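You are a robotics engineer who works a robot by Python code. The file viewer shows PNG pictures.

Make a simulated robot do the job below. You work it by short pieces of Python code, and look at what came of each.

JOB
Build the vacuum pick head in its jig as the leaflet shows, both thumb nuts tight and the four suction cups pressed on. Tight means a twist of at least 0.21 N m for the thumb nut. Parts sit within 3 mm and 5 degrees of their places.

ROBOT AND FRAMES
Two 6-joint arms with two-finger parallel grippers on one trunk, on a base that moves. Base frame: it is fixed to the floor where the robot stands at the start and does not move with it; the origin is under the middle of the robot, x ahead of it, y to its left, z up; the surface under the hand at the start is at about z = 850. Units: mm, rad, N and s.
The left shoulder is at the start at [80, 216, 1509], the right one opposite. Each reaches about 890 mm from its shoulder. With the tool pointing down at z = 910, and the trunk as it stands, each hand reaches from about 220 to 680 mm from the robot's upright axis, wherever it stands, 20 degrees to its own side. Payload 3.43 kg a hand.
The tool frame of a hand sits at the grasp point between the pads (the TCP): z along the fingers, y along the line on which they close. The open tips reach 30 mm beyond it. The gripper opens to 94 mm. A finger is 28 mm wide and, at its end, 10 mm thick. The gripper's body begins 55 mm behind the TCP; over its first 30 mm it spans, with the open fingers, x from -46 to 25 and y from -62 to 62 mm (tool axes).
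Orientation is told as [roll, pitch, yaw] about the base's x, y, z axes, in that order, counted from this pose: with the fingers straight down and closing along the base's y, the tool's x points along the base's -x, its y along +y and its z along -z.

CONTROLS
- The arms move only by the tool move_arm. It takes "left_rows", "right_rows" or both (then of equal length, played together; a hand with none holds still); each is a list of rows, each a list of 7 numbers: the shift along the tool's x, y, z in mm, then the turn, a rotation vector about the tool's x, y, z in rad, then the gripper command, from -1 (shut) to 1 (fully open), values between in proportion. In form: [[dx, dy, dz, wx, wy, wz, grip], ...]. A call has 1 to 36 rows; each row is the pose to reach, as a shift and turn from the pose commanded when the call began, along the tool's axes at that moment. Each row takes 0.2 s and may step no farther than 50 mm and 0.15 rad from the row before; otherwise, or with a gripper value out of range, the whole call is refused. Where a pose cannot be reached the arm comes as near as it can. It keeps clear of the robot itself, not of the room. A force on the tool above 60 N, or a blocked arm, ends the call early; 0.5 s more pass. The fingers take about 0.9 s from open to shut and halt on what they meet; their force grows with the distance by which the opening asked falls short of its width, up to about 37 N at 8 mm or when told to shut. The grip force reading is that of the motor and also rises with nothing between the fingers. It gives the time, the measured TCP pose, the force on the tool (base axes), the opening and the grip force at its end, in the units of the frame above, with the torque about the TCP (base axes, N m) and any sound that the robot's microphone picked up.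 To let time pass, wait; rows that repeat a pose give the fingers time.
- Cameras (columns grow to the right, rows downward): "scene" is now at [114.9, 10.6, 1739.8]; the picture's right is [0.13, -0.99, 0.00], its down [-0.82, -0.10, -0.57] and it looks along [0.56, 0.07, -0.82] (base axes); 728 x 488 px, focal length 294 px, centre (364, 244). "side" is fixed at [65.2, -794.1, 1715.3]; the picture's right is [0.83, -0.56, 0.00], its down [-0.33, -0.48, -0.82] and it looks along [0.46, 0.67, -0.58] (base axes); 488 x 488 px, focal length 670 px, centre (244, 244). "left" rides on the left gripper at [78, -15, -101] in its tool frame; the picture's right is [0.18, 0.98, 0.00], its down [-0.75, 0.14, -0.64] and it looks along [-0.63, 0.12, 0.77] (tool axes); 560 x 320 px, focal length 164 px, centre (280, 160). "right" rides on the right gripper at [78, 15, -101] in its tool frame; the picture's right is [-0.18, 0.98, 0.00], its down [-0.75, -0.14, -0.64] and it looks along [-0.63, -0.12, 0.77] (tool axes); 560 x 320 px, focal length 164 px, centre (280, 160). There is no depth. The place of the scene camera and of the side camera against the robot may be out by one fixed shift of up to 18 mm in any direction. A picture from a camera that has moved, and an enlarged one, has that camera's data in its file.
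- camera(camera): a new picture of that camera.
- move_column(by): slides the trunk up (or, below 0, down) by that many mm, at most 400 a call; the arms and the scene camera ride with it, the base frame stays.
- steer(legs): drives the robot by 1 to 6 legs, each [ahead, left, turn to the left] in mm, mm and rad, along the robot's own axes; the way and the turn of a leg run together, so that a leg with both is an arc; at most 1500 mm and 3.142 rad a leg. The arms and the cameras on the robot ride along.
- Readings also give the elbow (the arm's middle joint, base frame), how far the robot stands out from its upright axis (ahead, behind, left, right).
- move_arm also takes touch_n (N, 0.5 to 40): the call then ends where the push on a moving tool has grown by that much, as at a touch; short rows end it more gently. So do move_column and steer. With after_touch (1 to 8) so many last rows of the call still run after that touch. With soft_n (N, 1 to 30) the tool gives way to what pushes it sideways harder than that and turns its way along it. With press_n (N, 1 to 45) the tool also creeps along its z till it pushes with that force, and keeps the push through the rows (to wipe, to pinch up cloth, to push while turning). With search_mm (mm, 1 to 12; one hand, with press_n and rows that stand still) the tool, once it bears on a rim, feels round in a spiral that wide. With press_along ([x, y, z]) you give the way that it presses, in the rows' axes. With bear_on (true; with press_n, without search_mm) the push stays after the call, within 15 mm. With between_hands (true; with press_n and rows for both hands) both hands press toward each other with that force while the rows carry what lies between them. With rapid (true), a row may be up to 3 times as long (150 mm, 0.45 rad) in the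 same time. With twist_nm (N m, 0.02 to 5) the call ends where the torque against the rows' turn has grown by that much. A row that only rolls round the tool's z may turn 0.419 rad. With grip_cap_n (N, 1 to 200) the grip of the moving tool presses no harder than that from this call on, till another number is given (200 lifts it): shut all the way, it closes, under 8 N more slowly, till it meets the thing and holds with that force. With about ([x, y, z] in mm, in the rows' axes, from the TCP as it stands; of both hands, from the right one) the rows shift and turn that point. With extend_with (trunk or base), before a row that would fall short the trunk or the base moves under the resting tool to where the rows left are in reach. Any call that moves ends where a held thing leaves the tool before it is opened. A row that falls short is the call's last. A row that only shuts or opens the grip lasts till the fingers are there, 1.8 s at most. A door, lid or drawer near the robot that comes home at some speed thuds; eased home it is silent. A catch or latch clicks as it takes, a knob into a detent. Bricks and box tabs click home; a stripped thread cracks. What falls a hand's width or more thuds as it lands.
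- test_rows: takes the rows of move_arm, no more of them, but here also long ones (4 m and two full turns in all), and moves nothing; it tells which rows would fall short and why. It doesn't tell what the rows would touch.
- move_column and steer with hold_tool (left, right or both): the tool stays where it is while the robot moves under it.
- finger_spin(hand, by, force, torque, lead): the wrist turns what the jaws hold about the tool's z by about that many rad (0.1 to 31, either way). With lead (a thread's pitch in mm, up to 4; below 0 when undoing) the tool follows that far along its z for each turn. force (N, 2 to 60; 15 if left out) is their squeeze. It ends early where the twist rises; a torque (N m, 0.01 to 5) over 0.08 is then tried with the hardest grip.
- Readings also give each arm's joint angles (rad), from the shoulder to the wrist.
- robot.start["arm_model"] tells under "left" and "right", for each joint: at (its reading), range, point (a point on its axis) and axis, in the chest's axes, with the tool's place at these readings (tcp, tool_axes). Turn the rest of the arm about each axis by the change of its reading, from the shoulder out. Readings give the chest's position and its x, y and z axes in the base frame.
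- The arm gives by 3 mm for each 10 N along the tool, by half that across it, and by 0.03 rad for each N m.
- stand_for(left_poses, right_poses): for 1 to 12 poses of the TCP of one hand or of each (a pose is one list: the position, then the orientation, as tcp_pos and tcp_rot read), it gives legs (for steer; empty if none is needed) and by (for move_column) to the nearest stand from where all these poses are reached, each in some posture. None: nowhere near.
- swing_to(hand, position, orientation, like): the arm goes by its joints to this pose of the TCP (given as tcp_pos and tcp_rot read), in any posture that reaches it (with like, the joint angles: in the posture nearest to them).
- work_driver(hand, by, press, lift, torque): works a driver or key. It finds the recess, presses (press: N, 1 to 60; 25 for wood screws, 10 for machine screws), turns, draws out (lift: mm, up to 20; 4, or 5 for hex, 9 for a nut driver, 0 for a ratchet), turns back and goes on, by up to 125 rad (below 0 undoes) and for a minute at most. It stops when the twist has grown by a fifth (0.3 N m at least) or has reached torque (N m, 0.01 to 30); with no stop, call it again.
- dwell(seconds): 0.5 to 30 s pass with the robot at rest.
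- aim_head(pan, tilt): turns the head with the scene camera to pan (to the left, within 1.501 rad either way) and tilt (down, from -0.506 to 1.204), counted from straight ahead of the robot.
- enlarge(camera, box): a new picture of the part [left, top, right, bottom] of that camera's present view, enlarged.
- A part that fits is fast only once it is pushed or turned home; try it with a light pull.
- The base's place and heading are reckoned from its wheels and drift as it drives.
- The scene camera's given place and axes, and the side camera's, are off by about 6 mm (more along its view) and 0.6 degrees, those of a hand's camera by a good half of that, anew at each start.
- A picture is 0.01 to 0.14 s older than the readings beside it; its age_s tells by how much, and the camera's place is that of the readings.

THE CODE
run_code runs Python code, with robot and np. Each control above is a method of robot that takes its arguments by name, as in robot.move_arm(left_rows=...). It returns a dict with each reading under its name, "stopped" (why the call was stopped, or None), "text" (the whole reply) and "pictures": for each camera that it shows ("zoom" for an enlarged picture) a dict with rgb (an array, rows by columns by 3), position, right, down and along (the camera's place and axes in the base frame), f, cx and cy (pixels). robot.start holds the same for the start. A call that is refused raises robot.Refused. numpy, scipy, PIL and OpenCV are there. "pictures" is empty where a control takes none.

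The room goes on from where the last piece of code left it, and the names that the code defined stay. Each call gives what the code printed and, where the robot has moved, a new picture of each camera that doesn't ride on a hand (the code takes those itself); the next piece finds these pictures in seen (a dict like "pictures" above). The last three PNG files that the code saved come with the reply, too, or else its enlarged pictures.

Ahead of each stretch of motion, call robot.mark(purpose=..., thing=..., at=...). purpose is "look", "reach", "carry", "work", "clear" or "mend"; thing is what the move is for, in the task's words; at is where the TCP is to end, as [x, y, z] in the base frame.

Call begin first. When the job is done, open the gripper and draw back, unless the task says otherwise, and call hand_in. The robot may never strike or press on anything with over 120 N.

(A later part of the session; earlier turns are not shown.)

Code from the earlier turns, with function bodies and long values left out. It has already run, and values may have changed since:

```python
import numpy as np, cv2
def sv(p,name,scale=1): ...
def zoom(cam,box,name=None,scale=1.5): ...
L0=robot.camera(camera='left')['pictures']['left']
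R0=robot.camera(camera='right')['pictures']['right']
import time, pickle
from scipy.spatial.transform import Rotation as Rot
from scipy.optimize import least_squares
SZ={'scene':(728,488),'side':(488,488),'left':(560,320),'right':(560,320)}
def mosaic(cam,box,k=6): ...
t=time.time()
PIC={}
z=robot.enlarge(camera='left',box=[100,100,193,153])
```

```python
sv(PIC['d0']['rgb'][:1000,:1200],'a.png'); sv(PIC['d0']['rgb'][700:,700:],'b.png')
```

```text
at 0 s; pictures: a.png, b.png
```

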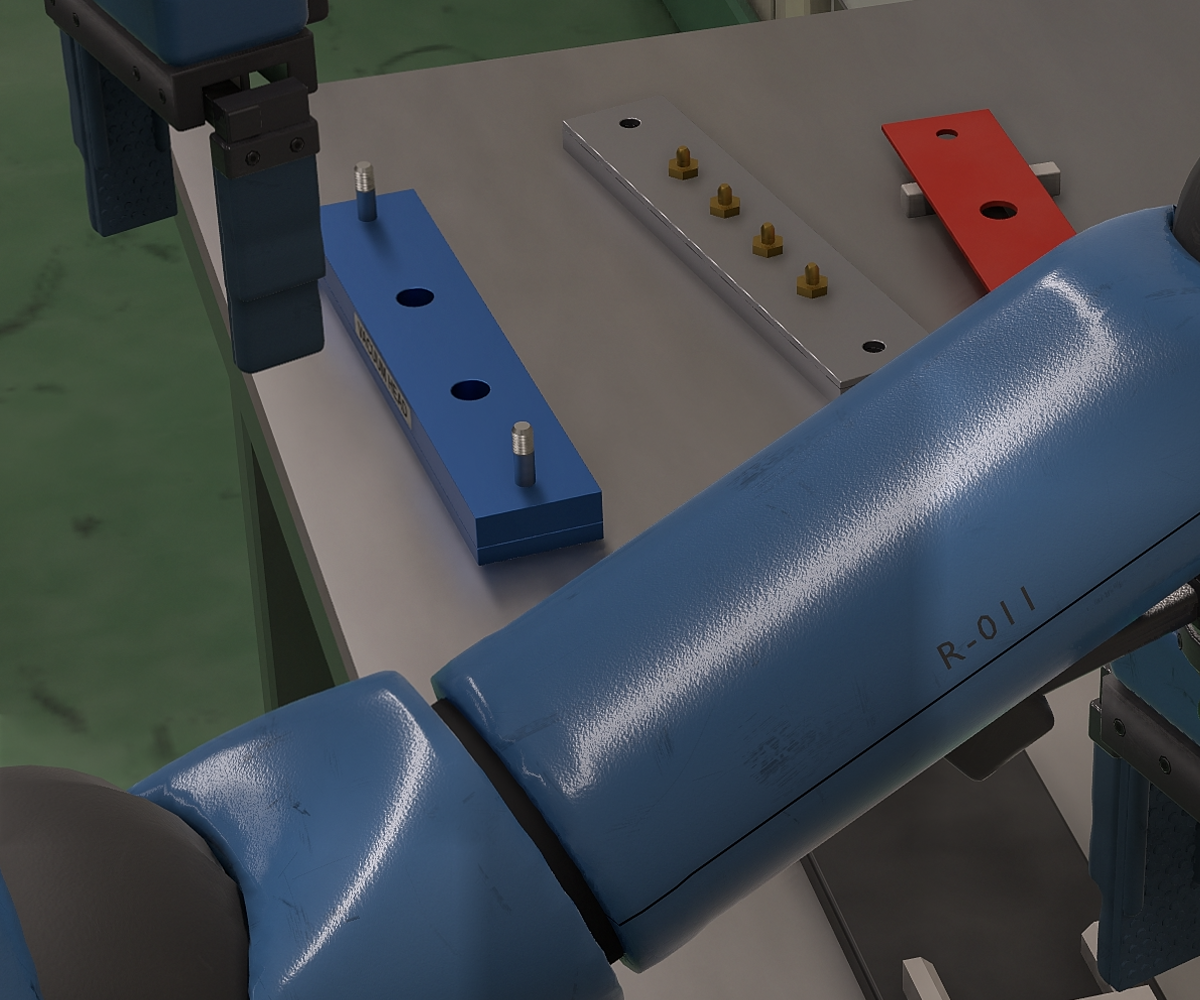

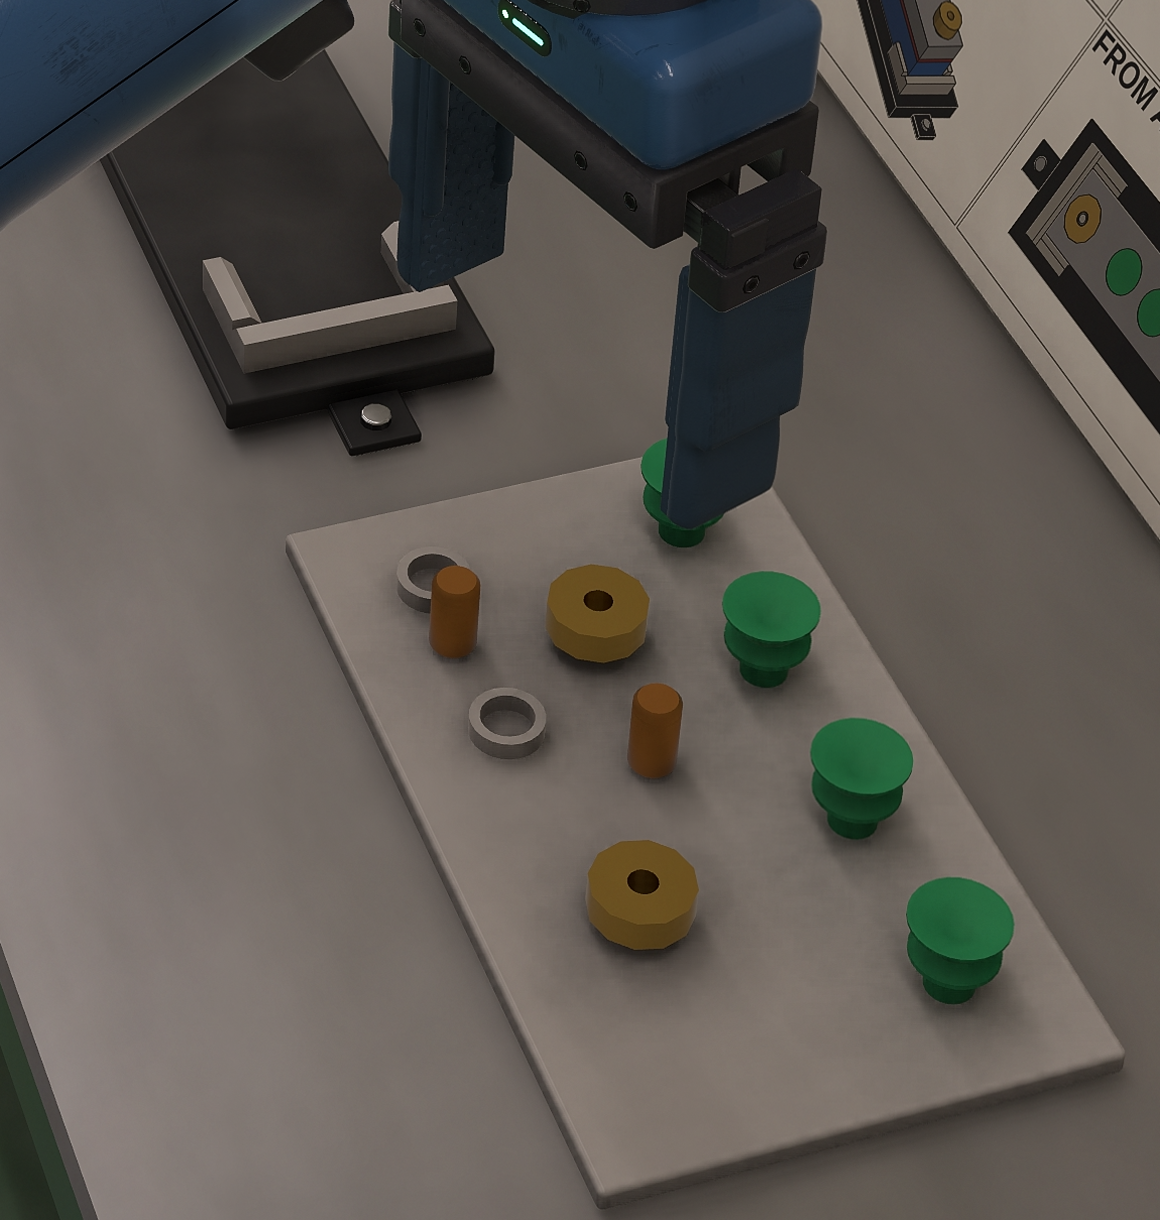

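```python
R0T=np.diag([-1.,1,-1])
def Rtool(rpy): return Rot.from_euler('xyz',rpy).as_matrix()@R0T
def rpy_of(R): return Rot.from_matrix(R@R0T.T).as_euler('xyz')
ST=dict(robot.start)
def pose(h,st=None):
    st=st or ST
    return np.array(st[h+'_tcp_pos'],float),Rtool(st[h+'_tcp_rot'])
def camR(p):
    M=np.array([p['right'],p['down'],p['along']]).T; u,s,vt=np.linalg.svd(M); return u@vt
for k in PIC: PIC[k]['st']={h:pose(h) for h in('left','right')}
# nominal mounts
for h,k in(('left','l0'),('right','r0')):
    p,R=pose(h); print(h,R.T@(PIC[k]['position']-p)); print((R.T@camR(PIC[k])).T.round(4))
CE={c:np.zeros(6) for c in SZ}
def campose(p,ce=None):
    e=(ce or CE)[p['cam']]; R=camR(p)
    return p['position']+R@e[:3], R@Rot.from_rotvec(e[3:]).as_matrix()
def proj(p,X,ce=None):
    c,R=campose(p,ce); q=(np.asarray(X,float)-c)@R
    return np.stack([p['cx']+p['f']*q[...,0]/q[...,2],p['cy']+p['f']*q[...,1]/q[...,2]],-1)
def ray(p,uv):
    c,R=campose(p); d=R@np.array([(uv[0]-p['cx'])/p['f'],(uv[1]-p['cy'])/p['f'],1]); return c,d/np.linalg.norm(d)
def onz(p,uv,z):
    c,d=ray(p,uv); return c+d*(z-c[2])/d[2]
OB=[]
def add(k,d,s=1,off=(0,0)):
    for n,uv in d.items(): OB.append((k,n,np.array(uv)/s+np.array(off)))
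add('s0',dict(boltL=(600.5,410.5),boltR=(1098.5,592.5),nut1=(1306.5,605.5),nut2=(1476,713.5),pin1=(1271.5,650),pin2=(1398,633.5),ring1=(1226,648),ring2=(1332,686.5),cup1=(1273.5,518.5),cup2=(1375,554),cup3=(1482,591),g2=(439,137),g3=(536,169),g4=(627.5,199.5),gFL=(351,80),gFR=(667,183),gNR=(635,232),pL=(178,214),pR=(489,261),pNL=(139,238),pNR=(503,293),pFR=(526,237),studL=(115,353),bNL=(85,402),bFL=(128,342),bNR=(456,514),bNRb=(460,532),Tl1=(429,481),Tl0=(470,485),Tr3=(1500,487),Tr2=(1546,491)))
add('l0',dict(boltR=(486,312),boltL=(1098,538),nut1=(168,272),pin1=(135,203),ring1=(259,220),ring2=(74,151),cup1=(267,386),cup2=(98,333),studR=(1249,516),bhR=(1352,524),bNRb=(1237,425),bFR=(1201,511),bNL=(1595,573),Tl0=(780,649),Tl1=(984,671),Tl2=(1426,720),Tl3=(1589,738)),.7)
add('r0',dict(boltR=(980,230),nut2=(526,192),nut1=(740.5,277.5),pin2=(636.5,270),pin1=(792,200),ring2=(699,181.5),ring1=(832,197),cup4=(424,335),cup3=(548.5,347),cup2=(670,358),g4=(1444,533.5),g3=(1541.5,541),g2=(1644.5,549),g1=(1738,556.5),gNR=(1456,503),gFR=(1388,555),gFL=(1718,582),pR=(1663,438.5),pNR=(1668,405),pFR=(1594,472),Tr0=(156.5,702),Tr1=(314,684),Tr2=(737,636),Tr3=(930,614)),.7)
add('d0',dict(studL=(364,165),studR=(522,426),bhL=(415,297),bhR=(470,390),bNR=(476,518),bFR=(601,491),bNRb=(479,566),bFL=(414,189),pL=(629.5,123),pR=(873.5,346.5),pNL=(563,121),pNR=(840,384),g1=(946.5,134),g2=(998.5,210),gFL=(989,110),Tl1=(136,74),Tl0=(163,98),Tl2=(79,23)))
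add('d0',dict(boltR=(376,413),nut1=(598,600),nut2=(643,881.5),pin1=(457,580),pin2=(657.5,699),ring2=(508,715),cup2=(771.5,606),cup3=(861.5,756),cup4=(960,918),Tr3=(419,27),Tr2=(464,65),Tr1=(580,160),Tr0=(630,202)),1,(700,700))
names=sorted({n for k,n,uv in OB if n[0]!='T'})
X0={n:np.mean([onz(PIC[k],uv,865) for k,m,uv in OB if m==n],0) for n in names}
cams=list(SZ)
SIG={'scene':np.r_[[9,9,12],[.008]*3],'side':np.r_[[9,9,12],[.008]*3],'left':np.r_[[2,2,3],[.004]*3],'right':np.r_[[2,2,3],[.004]*3]}
def unpack(x):
    ce={c:x[6*i:6*i+6] for i,c in enumerate(cams)}; s=x[24:28]; X={n:x[28+3*i:31+3*i] for i,n in enumerate(names)}
    return ce,s,X
def res(x,verbose=False):
    ce,s,X=unpack(x); out=[]
    for k,n,uv in OB:
        if n[0]=='T':
            p,R=PIC[k]['st']['left' if n[1]=='l' else 'right']; P=p+R@np.array([s[0],[-s[1],-s[2],s[2],s[1]][int(n[2])],s[3]])
        else: P=X[n]
        e=proj(PIC[k],P,ce)-uv
        if verbose and np.abs(e).max()>1.5: print(k,n,e.round(1))
        out.append(e/(1.5 if k[0] in 'lr' else 1))
    for c in cams: out.append(ce[c]/SIG[c])
    return np.concatenate(out)
x0=np.r_[np.zeros(24),[25,45,25,-65],np.concatenate([X0[n] for n in names])]
sol=least_squares(res,x0,loss='soft_l1',x_scale='jac'); res(sol.x,True)
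ce,scr,X=unpack(sol.x); cov=np.linalg.inv(sol.jac.T@sol.jac); sd=np.sqrt(np.diag(cov))
np.set_printoptions(suppress=True,precision=3,linewidth=150)
for i,c in enumerate(cams): CE[c]=ce[c].copy(); print(c,ce[c][:3].round(2),(ce[c][3:]*1000).round(1),sd[6*i:6*i+6])
print(scr,sd[24:28])
for i,n in enumerate(names): print(n,X[n].round(1),sd[28+3*i:31+3*i].round(1))
```

```text
left [  75.9         -14.69909262 -100.91474955]
[[ 0.1848  0.9828  0.0016]
 [-0.7538  0.1428 -0.6414]
 [-0.6306  0.1173  0.7672]]
right [  76.31702377   15.52131333 -101.25497872]
[[-0.1828  0.9831 -0.0013]
 [-0.7531 -0.1409 -0.6427]
 [-0.632  -0.1165  0.7661]]
s0 pNR [-0.2  1.6]
l0 nut1 [ 0.1 -1.5]
l0 bNRb [-0.1 -1.5]
l0 Tl0 [ 0.1 -1.6]
r0 ring1 [-0.3 -2.1]
r0 cup4 [-0.   3.7]
r0 cup3 [0.3 2.5]
r0 cup2 [0.4 3.2]
d0 gFL [-1.6 -0.6]
d0 Tl2 [-2.3 -1.9]
scene [12.57 -5.43 18.87] [ 0.  -0.2  5.7] [1.434 2.348 2.474 0.003 0.002 0.001]
side [19.18  5.37 -2.68] [-4.7 -3.1 -3.8] [2.675 2.455 2.81  0.002 0.002 0.002]
left [0.45 0.35 0.08] [-1.   3.3 -0.7] [0.372 1.492 2.313 0.003 0.001 0.001]
right [ 1.84 -0.88 -1.96] [-0.7  1.3  2.9] [0.387 1.493 2.315 0.003 0.002 0.001]
[ 20.692  39.551  21.679 -62.22 ] [1.909 0.16  0.098 2.039]
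bFL [762.9 543.7 867.7] [2.8 2.1 3.1]
bFR [708.4 298.2 868.9] [2.4 1.  2.6]
bNL [713.3 552.4 868.5] [3.4 3.3 4.3]
bNR [658.8 306.2 870.7] [2.3 1.1 2.6]
bNRb [660.7 309.2 846.7] [2.4 0.9 2.7]
bhL [ 497.    22.2 1161.2] [15956125.5 31666866.4 20994870.4]
bhR [702.1 387.6 869.5] [2.6 1.6 2.9]
boltL [753.6 242.4 855.5] [3.4 0.8 4. ]
boltR [661.3 -68.4 853.5] [2.1 0.4 2.3]
cup1 [ 705.9 -163.6  880.1] [2.2 0.8 2.4]
cup2 [ 688.5 -220.9  880.4] [2.1 0.5 2.3]
cup3 [ 671.1 -278.5  880.1] [2.1 0.6 2.3]
cup4 [ 653.8 -336.2  880.3] [2.1 0.7 2.3]
g1 [986.2 466.2 861.5] [3.9 4.  3.7]
g2 [966.1 399.  861.3] [3.  1.6 3.1]
g3 [944.1 325.8 861.6] [2.9 1.4 3. ]
g4 [924.1 258.7 861.4] [2.8 1.2 2.9]
gFL [1014.6  475.1  861.2] [3.3 2.  3.3]
gFR [942.1 235.4 860.8] [2.9 1.2 3. ]
gNR [893.6 247.6 863.2] [2.8 1.2 2.9]
nut1 [ 656.2 -183.3  869.8] [2.1 0.5 2.3]
nut2 [ 599.1 -272.7  869.6] [2.1 0.5 2.3]
pFR [884.  319.1 859.8] [2.8 1.3 2.9]
pL [876.2 553.5 861. ] [3.1 2.3 3.3]
pNL [853.1 572.1 860.6] [3.1 2.3 3.3]
pNR [833.8 322.4 860.2] [2.6 1.3 2.8]
pR [860.4 338.  860.4] [2.7 1.3 2.8]
pin1 [ 619.9 -161.9  880.2] [2.1 0.4 2.2]
pin2 [ 638.2 -230.6  880.3] [2.1 0.5 2.3]
ring1 [ 628.9 -140.1  861. ] [2.1 0.5 2.3]
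ring2 [ 611.9 -197.8  860.4] [2.1 0.5 2.3]
studL [734.7 532.2 893.3] [2.7 2.  3. ]
studR [687.2 319.1 894.3] [2.4 1.  2.6]
at 0 s; pictures: none, as the robot has not moved
```

```python
za=zoom('scene',[180,215,580,483],'a.png',2); za['cam']='scene'
zb=zoom('side',[0,150,338,488],'b.png',2); zb['cam']='side'
zc=zoom('left',[80,0,460,217],'c.png',2.4); zc['cam']='left'
d=X['boltL']-X['boltR']; th=np.arctan2(d[1],d[0])-np.pi/2; print(th,np.degrees(th))
U=np.array([[np.cos(th),np.sin(th),0],[-np.sin(th),np.cos(th),0],[0,0,1]])
for uv in [(0,445),(400,615),(940,830)]: print('edge',U@onz(PIC['s0'],uv,849))
for uv in [(871,224),(1400,391)]: print('leaflet',U@onz(PIC['s0'],uv,849))
for n in names: print(n,(U@X[n]).round(0),end='; ')
```

```text
-0.28885013913500335 -16.5498938842023
edge [487.918 775.754 849.   ]
edge [482.504 486.129 849.   ]
edge [483.773 152.184 849.   ]
leaflet [866.552 357.441 849.   ]
leaflet [868.576  -1.559 849.   ]
bFL [576. 738. 868.]; bFR [594. 488. 869.]; bNL [526. 733. 869.]; bNR [544. 481. 871.]; bNRb [545. 485. 847.]; bhL [ 470.  163. 1161.]; bhR [563. 571. 869.]; boltL [653. 447. 856.]; boltR [653. 123. 854.]; cup1 [723.  44. 880.]; cup2 [723. -16. 880.]; cup3 [723. -76. 880.]; cup4 [ 722. -136.  880.]; g1 [813. 728. 862.]; g2 [812. 658. 861.]; g3 [812. 581. 862.]; g4 [812. 511. 861.]; gFL [837. 744. 861.]; gFR [836. 494. 861.]; gNR [786. 492. 863.]; nut1 [681.  11. 870.]; nut2 [652. -91. 870.]; pFR [757. 558. 860.]; pL [682. 780. 861.]; pNL [655. 791. 861.]; pNR [707. 547. 860.]; pR [729. 569. 860.]; pin1 [640.  21. 880.]; pin2 [677. -39. 880.]; ring1 [643.  45. 861.]; ring2 [643. -15. 860.]; studL [553. 719. 893.]; studR [568. 502. 894.];
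at 0 s; pictures: a.png, b.png, c.png
```

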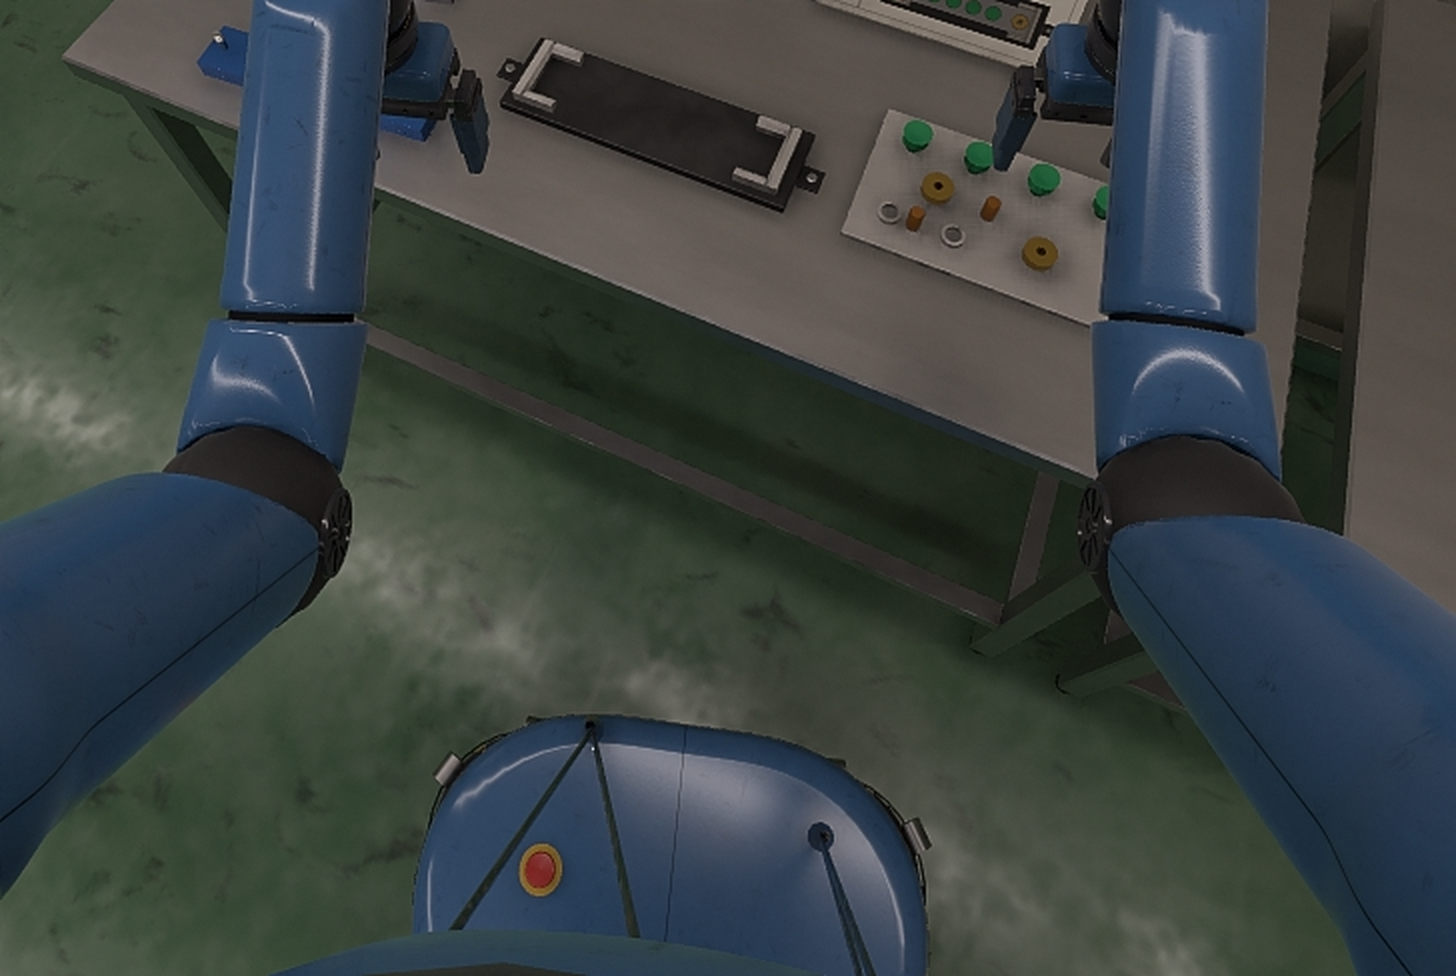

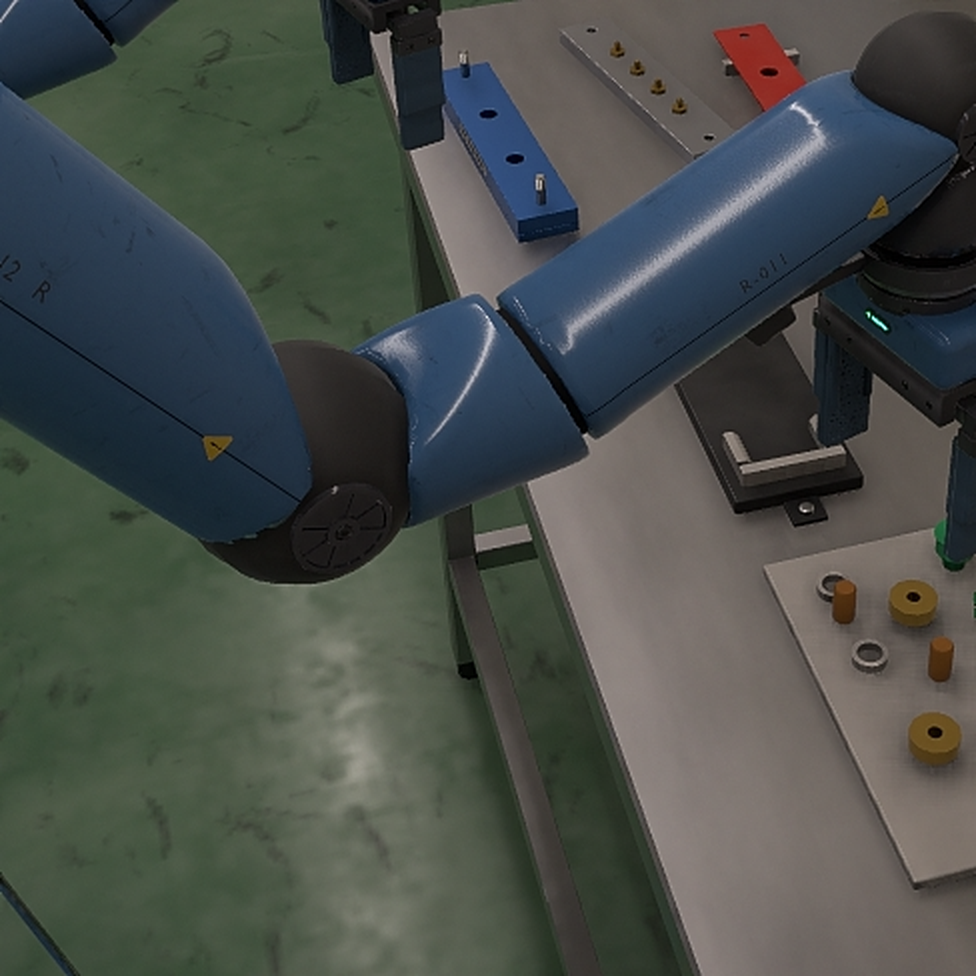

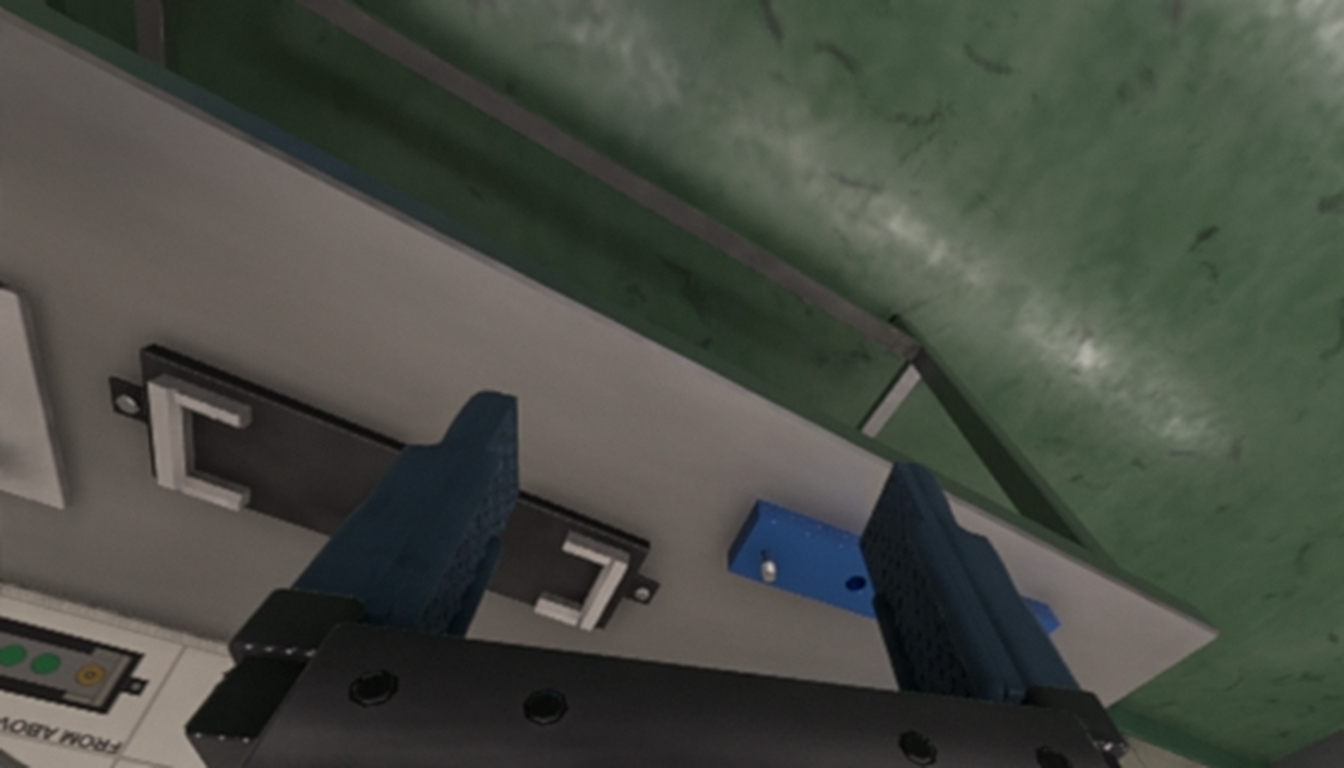

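```python
print('leg foot scene',U@onz(za,np.array([970,645])/2,0),U@onz(za,np.array([990,655])/2,0))
print('leg foot side',U@onz(zb,np.array([459,679])/2,0))
for z in (100,150,200,250,300,350): print(z,'rail',(U@onz(za,np.array([690,490])/2,z)).round(),(U@onz(zb,np.array([505,775])/2,z)).round(),'base front',onz(za,np.array([686,724])/2,z).round(),onz(za,np.array([530,718])/2,z).round(),onz(za,np.array([843,761])/2,z).round(),onz(za,np.array([415,900])/2,z).round())
def Rz(a): return Rot.from_euler('z',a).as_matrix()
def ik_plane(r,dz):
    # wrist centre r ahead of the shoulder, dz below
    a,b=364.3,319.7; D=np.hypot(r,dz)
    if D>a+b: return None
    el=np.pi-np.arccos((a*a+b*b-D*D)/(2*a*b)); up=np.arctan2(r,dz)-np.arccos((a*a+D*D-b*b)/(2*a*D))
    return up,el
u0,e0=ik_plane(np.hypot(452.6,33.8),231.5); print(u0-0.32323,e0-1.68267)
def reach(stand,h,P,col=0):
    s=np.array([stand[0],stand[1],0])+Rz(stand[2])@np.array([79.6,215.6 if h=='left' else -215.6,1508+col])
    d=np.array(P)+[0,0,205]-s; k=ik_plane(np.hypot(d[0],d[1]),-d[2])
    if k is None: return round(np.linalg.norm(d)),None
    q2=k[0]-(u0-.32323); q4=k[1]-(e0-1.68267)
    return round(np.linalg.norm(d)),np.round([np.arctan2(d[1],d[0])-stand[2],q2,q4,-(q2+q4)],2)
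for st,col in (((200,300,0),-70),((220,300,0),-60),((170,300,0),-100)):
    print(st,col)
    for h,n,P in [('left','blue',(561,610,880)),('left','blue up',(561,610,960)),('left','gasket',(812,619,880)),('left','plate',(706,674,880)),('left','jig up',(653,285,980)),('right','cup4',(722,-136,885)),('right','studL',(653,394,920)),('right','pin up',(640,21,980))]:
        print('  ',n,reach(st,h,P,col))
def W(u,v,z): return U.T@np.array([u,v,z],float)
print(robot.stand_for(left_poses=[list(W(*P))+[0,0,th+np.pi/2] for P in [(561,610,880),(812,619,880),(706,674,880),(653,285,960)]],right_poses=[list(W(*P))+[0,0,th] for P in [(722,-136,885),(653,394,920),(640,21,960)]])['text'])
```

```text
leg foot scene [ 512.019 -264.716    0.   ] [ 510.75  -294.562    0.   ]
leg foot side [506.775 835.782   0.   ]
100 rail [527. 185. 100.] [514. 596. 100.] base front [259.  -1. 100.] [241. 206. 100.] [ 242. -208.  100.] [ 33. 308. 100.]
150 rail [515. 181. 150.] [507. 554. 150.] base front [255.  -0. 150.] [237. 199. 150.] [ 238. -201.  150.] [ 36. 298. 150.]
200 rail [503. 176. 200.] [501. 513. 200.] base front [251.  -0. 200.] [234. 193. 200.] [ 235. -195.  200.] [ 39. 289. 200.]
250 rail [490. 172. 250.] [495. 471. 250.] base front [247.  -0. 250.] [230. 187. 250.] [ 232. -189.  250.] [ 42. 279. 250.]
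300 rail [478. 167. 300.] [488. 429. 300.] base front [243.  -0. 300.] [227. 180. 300.] [ 228. -182.  300.] [ 45. 270. 300.]
350 rail [466. 163. 350.] [482. 387. 350.] base front [239.  -0. 350.] [224. 174. 350.] [ 225. -176.  350.] [ 48. 260. 350.]
0.10209288641228109 -0.21793471756077398
(200, 300, 0) -70
   blue (461, array([ 0.32, -0.16,  1.88, -1.72]))
   blue up (403, array([ 0.32, -0.13,  2.1 , -1.98]))
   gasket (647, array([ 0.19,  0.58,  0.88, -1.46]))
   plate (576, array([ 0.36,  0.28,  1.36, -1.64]))
   jig up (507, array([-0.55,  0.27,  1.7 , -1.96]))
   cup4 (604, array([-0.46,  0.4 ,  1.19, -1.6 ]))
   studL (577, array([ 0.69,  0.37,  1.35, -1.72]))
   pin up (445, array([-0.17,  0.08,  1.95, -2.02]))
(220, 300, 0) -60
   blue (457, array([ 0.35, -0.22,  1.9 , -1.68]))
   blue up (397, array([ 0.35, -0.19,  2.13, -1.94]))
   gasket (636, array([ 0.2 ,  0.51,  0.97, -1.48]))
   plate (567, array([ 0.37,  0.22,  1.41, -1.63]))
   jig up (497, array([-0.58,  0.21,  1.74, -1.95]))
   cup4 (596, array([-0.48,  0.35,  1.25, -1.59]))
   studL (570, array([ 0.72,  0.32,  1.39, -1.71]))
   pin up (435, array([-0.18,  0.01,  1.99, -2.  ]))
(170, 300, 0) -100
   blue (458, array([ 0.29, -0.08,  1.9 , -1.82]))
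   blue up (406, array([ 0.29, -0.02,  2.09, -2.07]))
   gasket (657, array([ 0.18,  0.69,  0.79, -1.48]))
   plate (581, array([ 0.33,  0.36,  1.33, -1.69]))
   jig up (515, array([-0.52,  0.36,  1.66, -2.02]))
   cup4 (611, array([-0.44,  0.49,  1.15, -1.64]))
   studL (582, array([ 0.65,  0.45,  1.33, -1.77]))
   pin up (454, array([-0.16,  0.18,  1.91, -2.09]))
legs: None
by: None
at 0 s; pictures: scene, side
```

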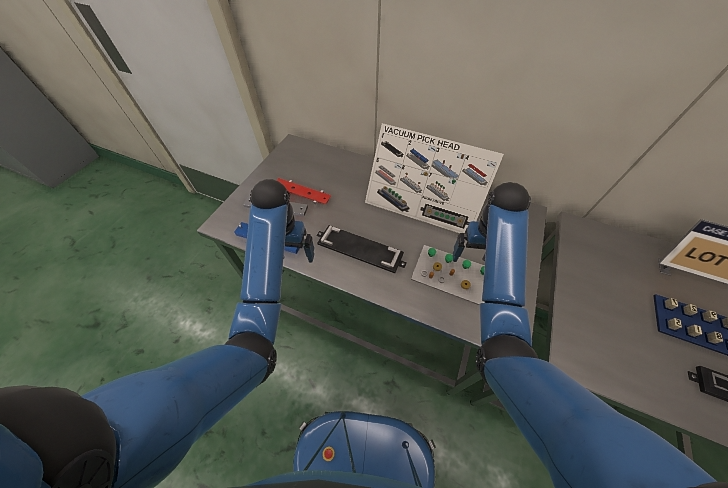

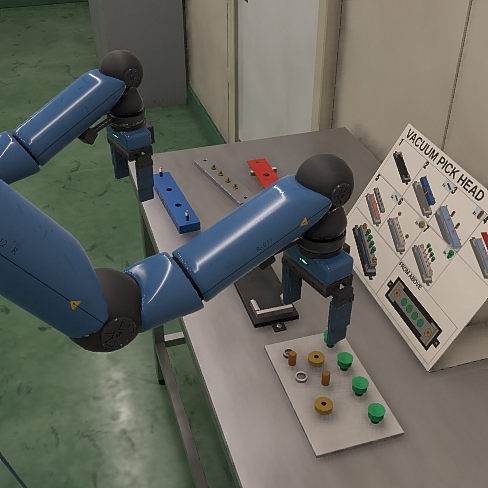

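```python
def upd(r,show=True,h=None):
    global ST
    ST.update({k:v for k,v in r.items() if k not in('pictures',)})
    if show:
        for line in r['text'].split('\n'):
            if h and (line.startswith('right_' if h=='left' else 'left_') or line.startswith(('stands','chest a','head','trunk',h+'_elbow'))): continue
            print(line)
    return r
tgt=W(205,305,0); leg=Rz(-th/2)@tgt/(np.sin(th/2)/(th/2)); print(tgt,leg)
endL=tgt+Rz(th)@np.array([532.2,249.2,1011.5])
robot.mark(purpose='reach',thing='blue body of the vacuum pick head',at=[float(v) for v in endL])
r=upd(robot.steer(legs=[[float(leg[0]),float(leg[1]),float(th)]]))
if not r['stopped']: r=upd(robot.move_column(by=-60))
```

```text
[283.387 233.97    0.   ] [247.622 273.269   0.   ]
time: 7.1
left_tcp_pos: [849.0, 327.5, 1071.5]
left_tcp_rot: [0.0, 0.001, -0.272]
left_wrist_force: [-0.3, -0.1, -0.8]
left_torque: [0.02, -0.03, 0.0]
left_grip_width: 94.1
left_gripper_force: 0.0
left_joint angles: [0.075, 0.323, 0.0, 1.682, 0.0, -2.005, -0.075]
left_elbow: [552.9, 390.6, 1176.0]
right_tcp_pos: [762.1, -161.8, 1071.0]
right_tcp_rot: [0.001, 0.0, -0.271]
right_wrist_force: [0.1, -0.6, -0.7]
right_torque: [0.02, -0.02, 0.0]
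right_grip_width: 94.0
right_gripper_force: 0.1
right_joint angles: [0.059, 0.452, 0.0, 1.482, 0.0, -1.934, -0.059]
right_elbow: [468.2, -59.9, 1198.5]
trunk travel left (down, up): [-840.0, 0.0]
robot x, y, heading: [269.6, 232.3, -0.277]
stands out: [627.0, 397.0, 326.0, 358.0]
chest position: [270.0, 232.0, 1509.0]
chest axes: [[0.9631, -0.2691, -0.0002], [0.2691, 0.9631, 0.0], [0.0002, -0.0001, 1.0]]
head pan, tilt: [0.126, 0.969]
stops so far: 1
stopped in leg 1: the robot was blocked (the scanner: something stands in the base's way); the commanded pose is now the measured one
at 7 s; pictures: scene, side
```

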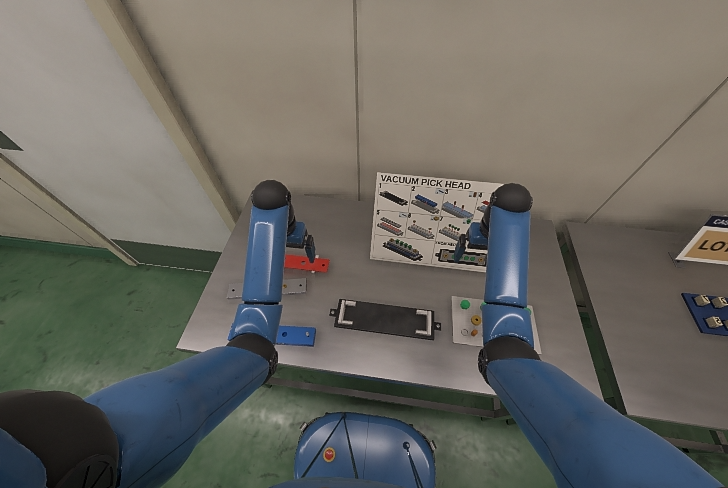

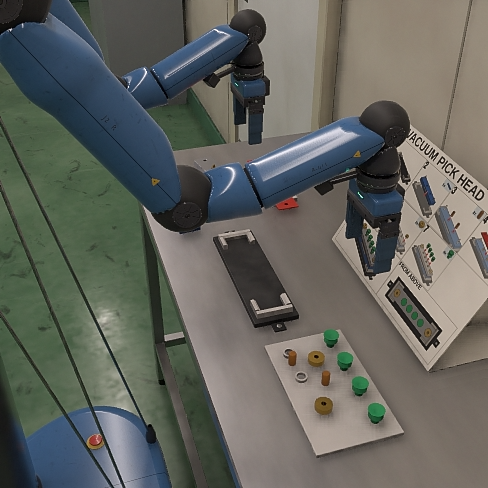

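```python
def snap(key,cam,box,k=6):
    p=mosaic(cam,box,k)
    p['st']={h:pose(h) for h in('left','right')}
    p['hc']={}
    for h in('left','right'):
        q=p if h==cam else robot.camera(camera=h)['pictures'][h]
        p['hc'][h]=(np.array(q['position']),camR(q))
    p['grip']={h:ST[h+'_grip_width'] for h in('left','right')}
    PIC[key]=p; return p
for k in ('s0','d0','l0','r0'): PIC[k]['hc']={'left':(PIC['l0']['position'],camR(PIC['l0'])),'right':(PIC['r0']['position'],camR(PIC['r0']))}
snap('s1','scene',[215,215,550,360]);snap('d1','side',[185,70,410,460]);snap('l1','left',[0,0,460,240]);snap('r1','right',[130,0,560,240])
robot.mark(purpose='reach',thing='blue body of the vacuum pick head',at=[849,327.5,1001.5])
r=upd(robot.move_column(by=-70))
snap('s2','scene',[205,215,560,385]);snap('d2','side',[185,90,410,460]);snap('l2','left',[0,0,460,240]);snap('r2','right',[130,0,560,240])
for k in('l0','l1','l2'):
  for h in('left','right'):
    p,R=PIC[k]['st'][h]; c,Rc=PIC[k]['hc'][h]; print(k,h,R.T@(c-p),Rot.from_matrix(R.T@Rc).as_euler('xyz')*1000)
sv(PIC['s2'],'a.png',.8);sv(PIC['l1'],'b.png',0.6);sv(PIC['r1'],'c.png',0.6)
```

```text
time: 8.5
left_tcp_pos: [849.4, 327.2, 1002.4]
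left_tcp_rot: [0.0, 0.001, -0.272]
left_wrist_force: [0.0, -0.1, 0.1]
left_torque: [0.01, -0.05, -0.02]
left_grip_width: 94.1
left_gripper_force: 0.0
left_joint angles: [0.073, 0.325, 0.0, 1.684, 0.0, -2.009, -0.073]
left_elbow: [553.7, 388.5, 1106.2]
right_tcp_pos: [762.7, -161.6, 1002.5]
right_tcp_rot: [0.001, 0.0, -0.271]
right_wrist_force: [0.2, 0.2, -0.1]
right_torque: [0.01, -0.02, -0.03]
right_grip_width: 94.0
right_gripper_force: 0.1
right_joint angles: [0.059, 0.452, 0.0, 1.484, 0.0, -1.936, -0.059]
right_elbow: [468.4, -61.1, 1128.7]
trunk travel left (down, up): [-770.0, 70.0]
robot x, y, heading: [269.7, 232.3, -0.277]
stands out: [627.0, 397.0, 326.0, 358.0]
chest position: [269.4, 230.8, 1438.3]
chest axes: [[0.9631, -0.2691, -0.0004], [0.2691, 0.9631, 0.0], [0.0003, -0.0001, 1.0]]
head pan, tilt: [0.126, 0.969]
stops so far: 1
l0 left [  75.9    -14.699 -100.915] [-696.384   -1.575 1384.946]
l0 right [  76.317   15.521 -101.255] [-697.971    1.332 1754.678]
l1 left [  78.52   -15.124 -100.122] [-697.614   -0.652 1387.579]
l1 right [  77.623   15.38  -101.885] [-696.947   -0.773 1758.435]
l2 left [ 77.413 -13.881 -99.523] [-698.623    0.802 1386.303]
l2 right [  78.292   15.92  -101.084] [-696.793   -1.614 1757.778]
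at 9 s; pictures: scene, side, a.png, b.png, c.png
```

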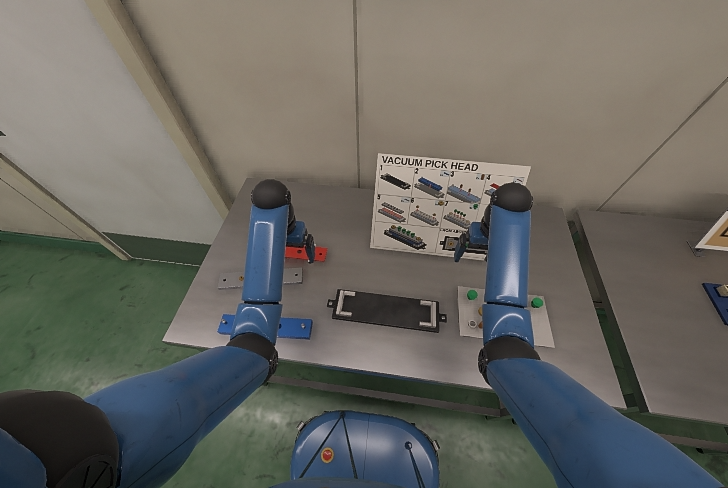

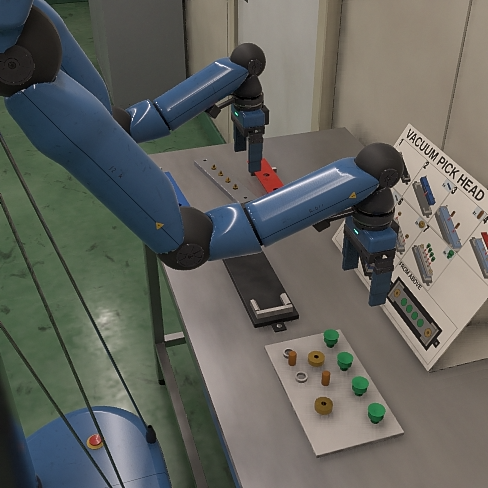

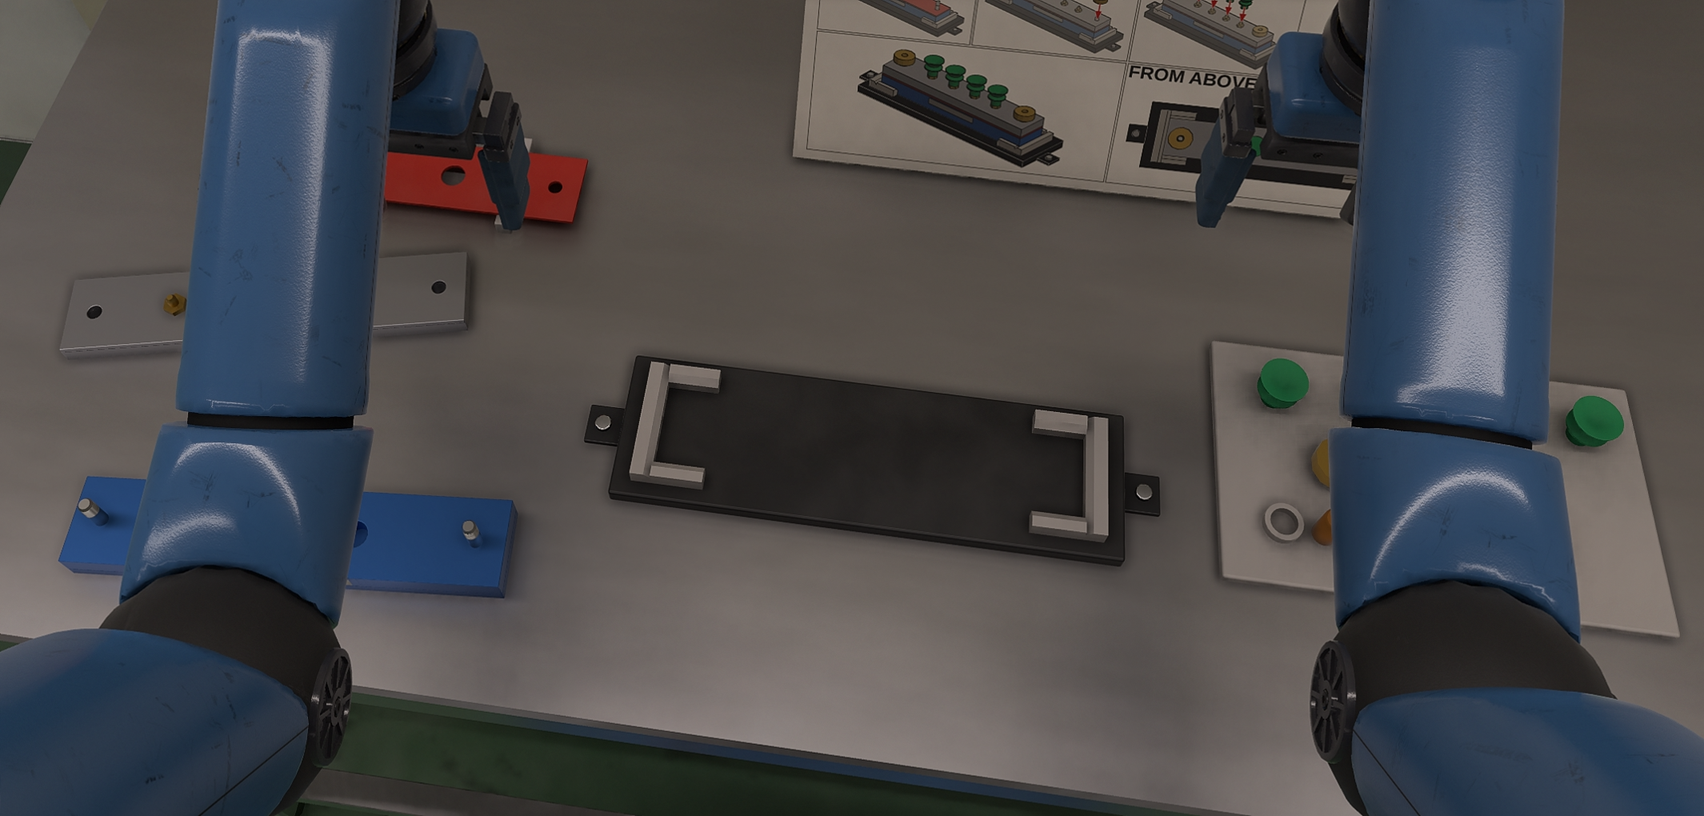

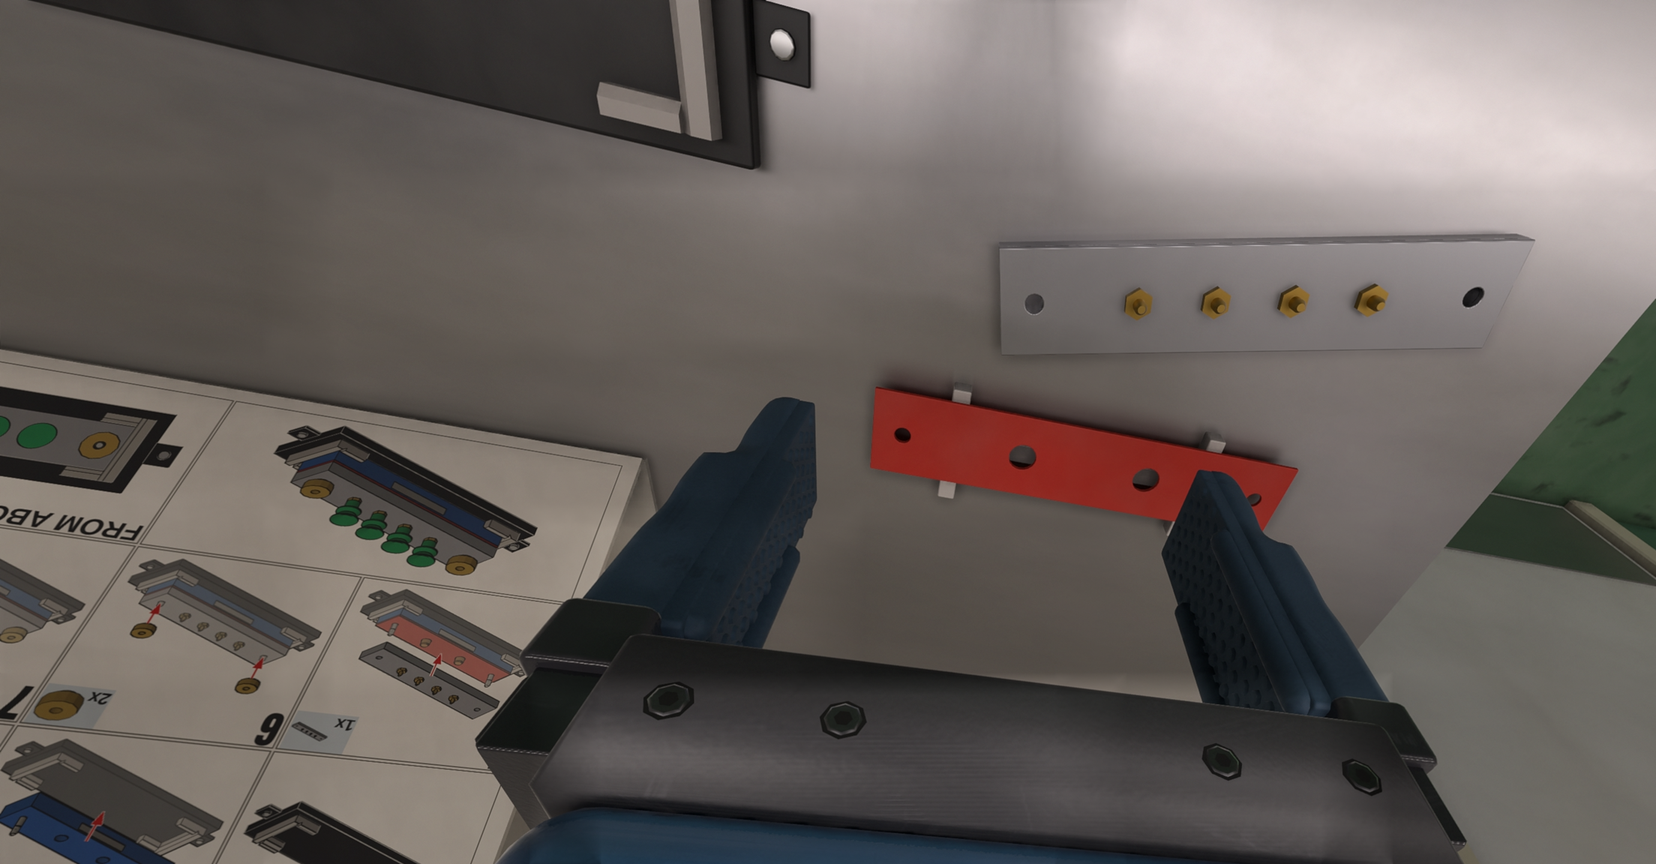

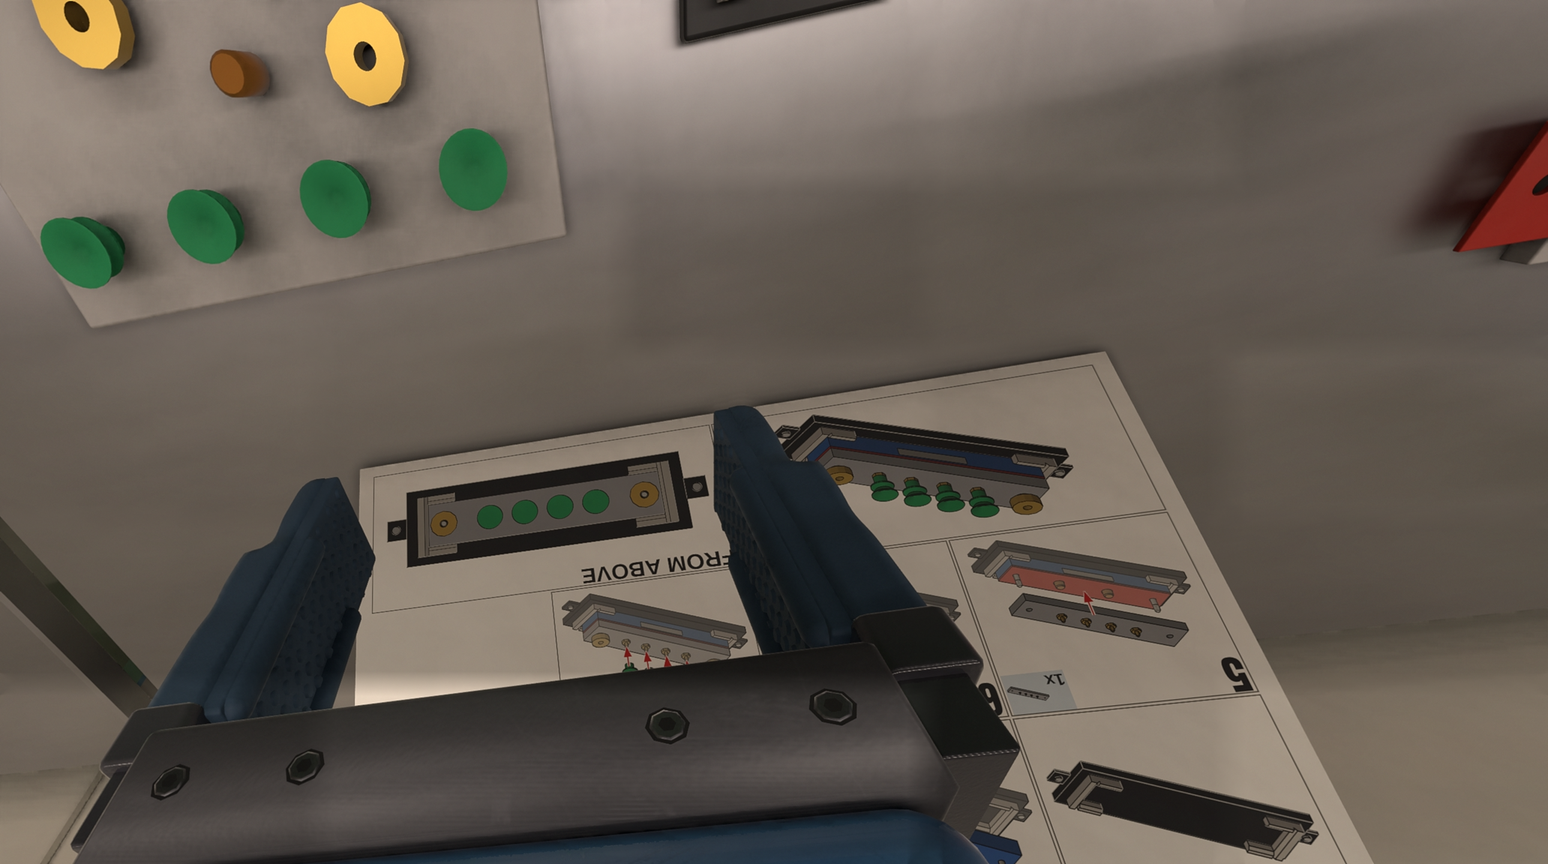

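```python
for k in PIC:
    p=PIC[k]; print(k,p['position'],(Rot.from_matrix(camR(p)).as_euler('xyz')*1000).round(1))
for h,c in(('left','l'),('right','r')):
    for i in '012':
        S=PIC['s'+i]; p=PIC[c+i]; print(h,i,camR(S).T@(p['position']-S['position']),camR(S).T@(p['st'][h][0]-S['position']))
sv(PIC['d2'],'a.png',.6);sv(PIC['l2'],'b.png',0.6);sv(PIC['s1'],'c.png',0.8)
```

```text
s0 [ 114.9   10.6 1739.8] [-2539.7     0.  -1445.1]
d0 [  65.2 -794.1 1715.3] [-2185.2    -0.   -599.6]
l0 [ 456.3  234.4 1172.4] [2445.     0.6 1756.6]
r0 [ 505.  -230.2 1172.7] [2444.2    0.8 1385.9]
s1 [ 382.2  210.8 1739.8] [-2539.7     0.1 -1717.6]
d1 [  65.1 -794.1 1715.3] [-2185.2    -0.   -599.6]
l1 [ 769.4  334.  1171.7] [2445.     0.5 1482. ]
r1 [ 691.4 -126.3 1172.9] [2444.8   -0.2 1112.2]
s2 [ 382.4  210.7 1669.4] [-2539.8     0.1 -1717.6]
d2 [  65.1 -794.1 1715.3] [-2185.2    -0.   -599.6]
l2 [ 771.2  334.6 1102. ] [2444.    -1.  1483.3]
r2 [ 691.5 -125.4 1103.6] [2445.     0.6 1112.8]
left 0 [-179.238   18.938  675.35 ] [-184.408   12.467  802.205]
left 1 [-178.483   20.808  674.945] [-183.692   11.853  802.66 ]
left 2 [-179.415   19.096  675.207] [-183.529   10.818  801.717]
right 0 [287.802  26.932 669.485] [313.029  23.602 794.666]
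right 1 [288.276  28.205 668.37 ] [313.057  23.972 794.902]
right 2 [287.296  27.694 667.33 ] [312.696  22.499 793.54 ]
at 9 s; pictures: a.png, b.png, c.png
```

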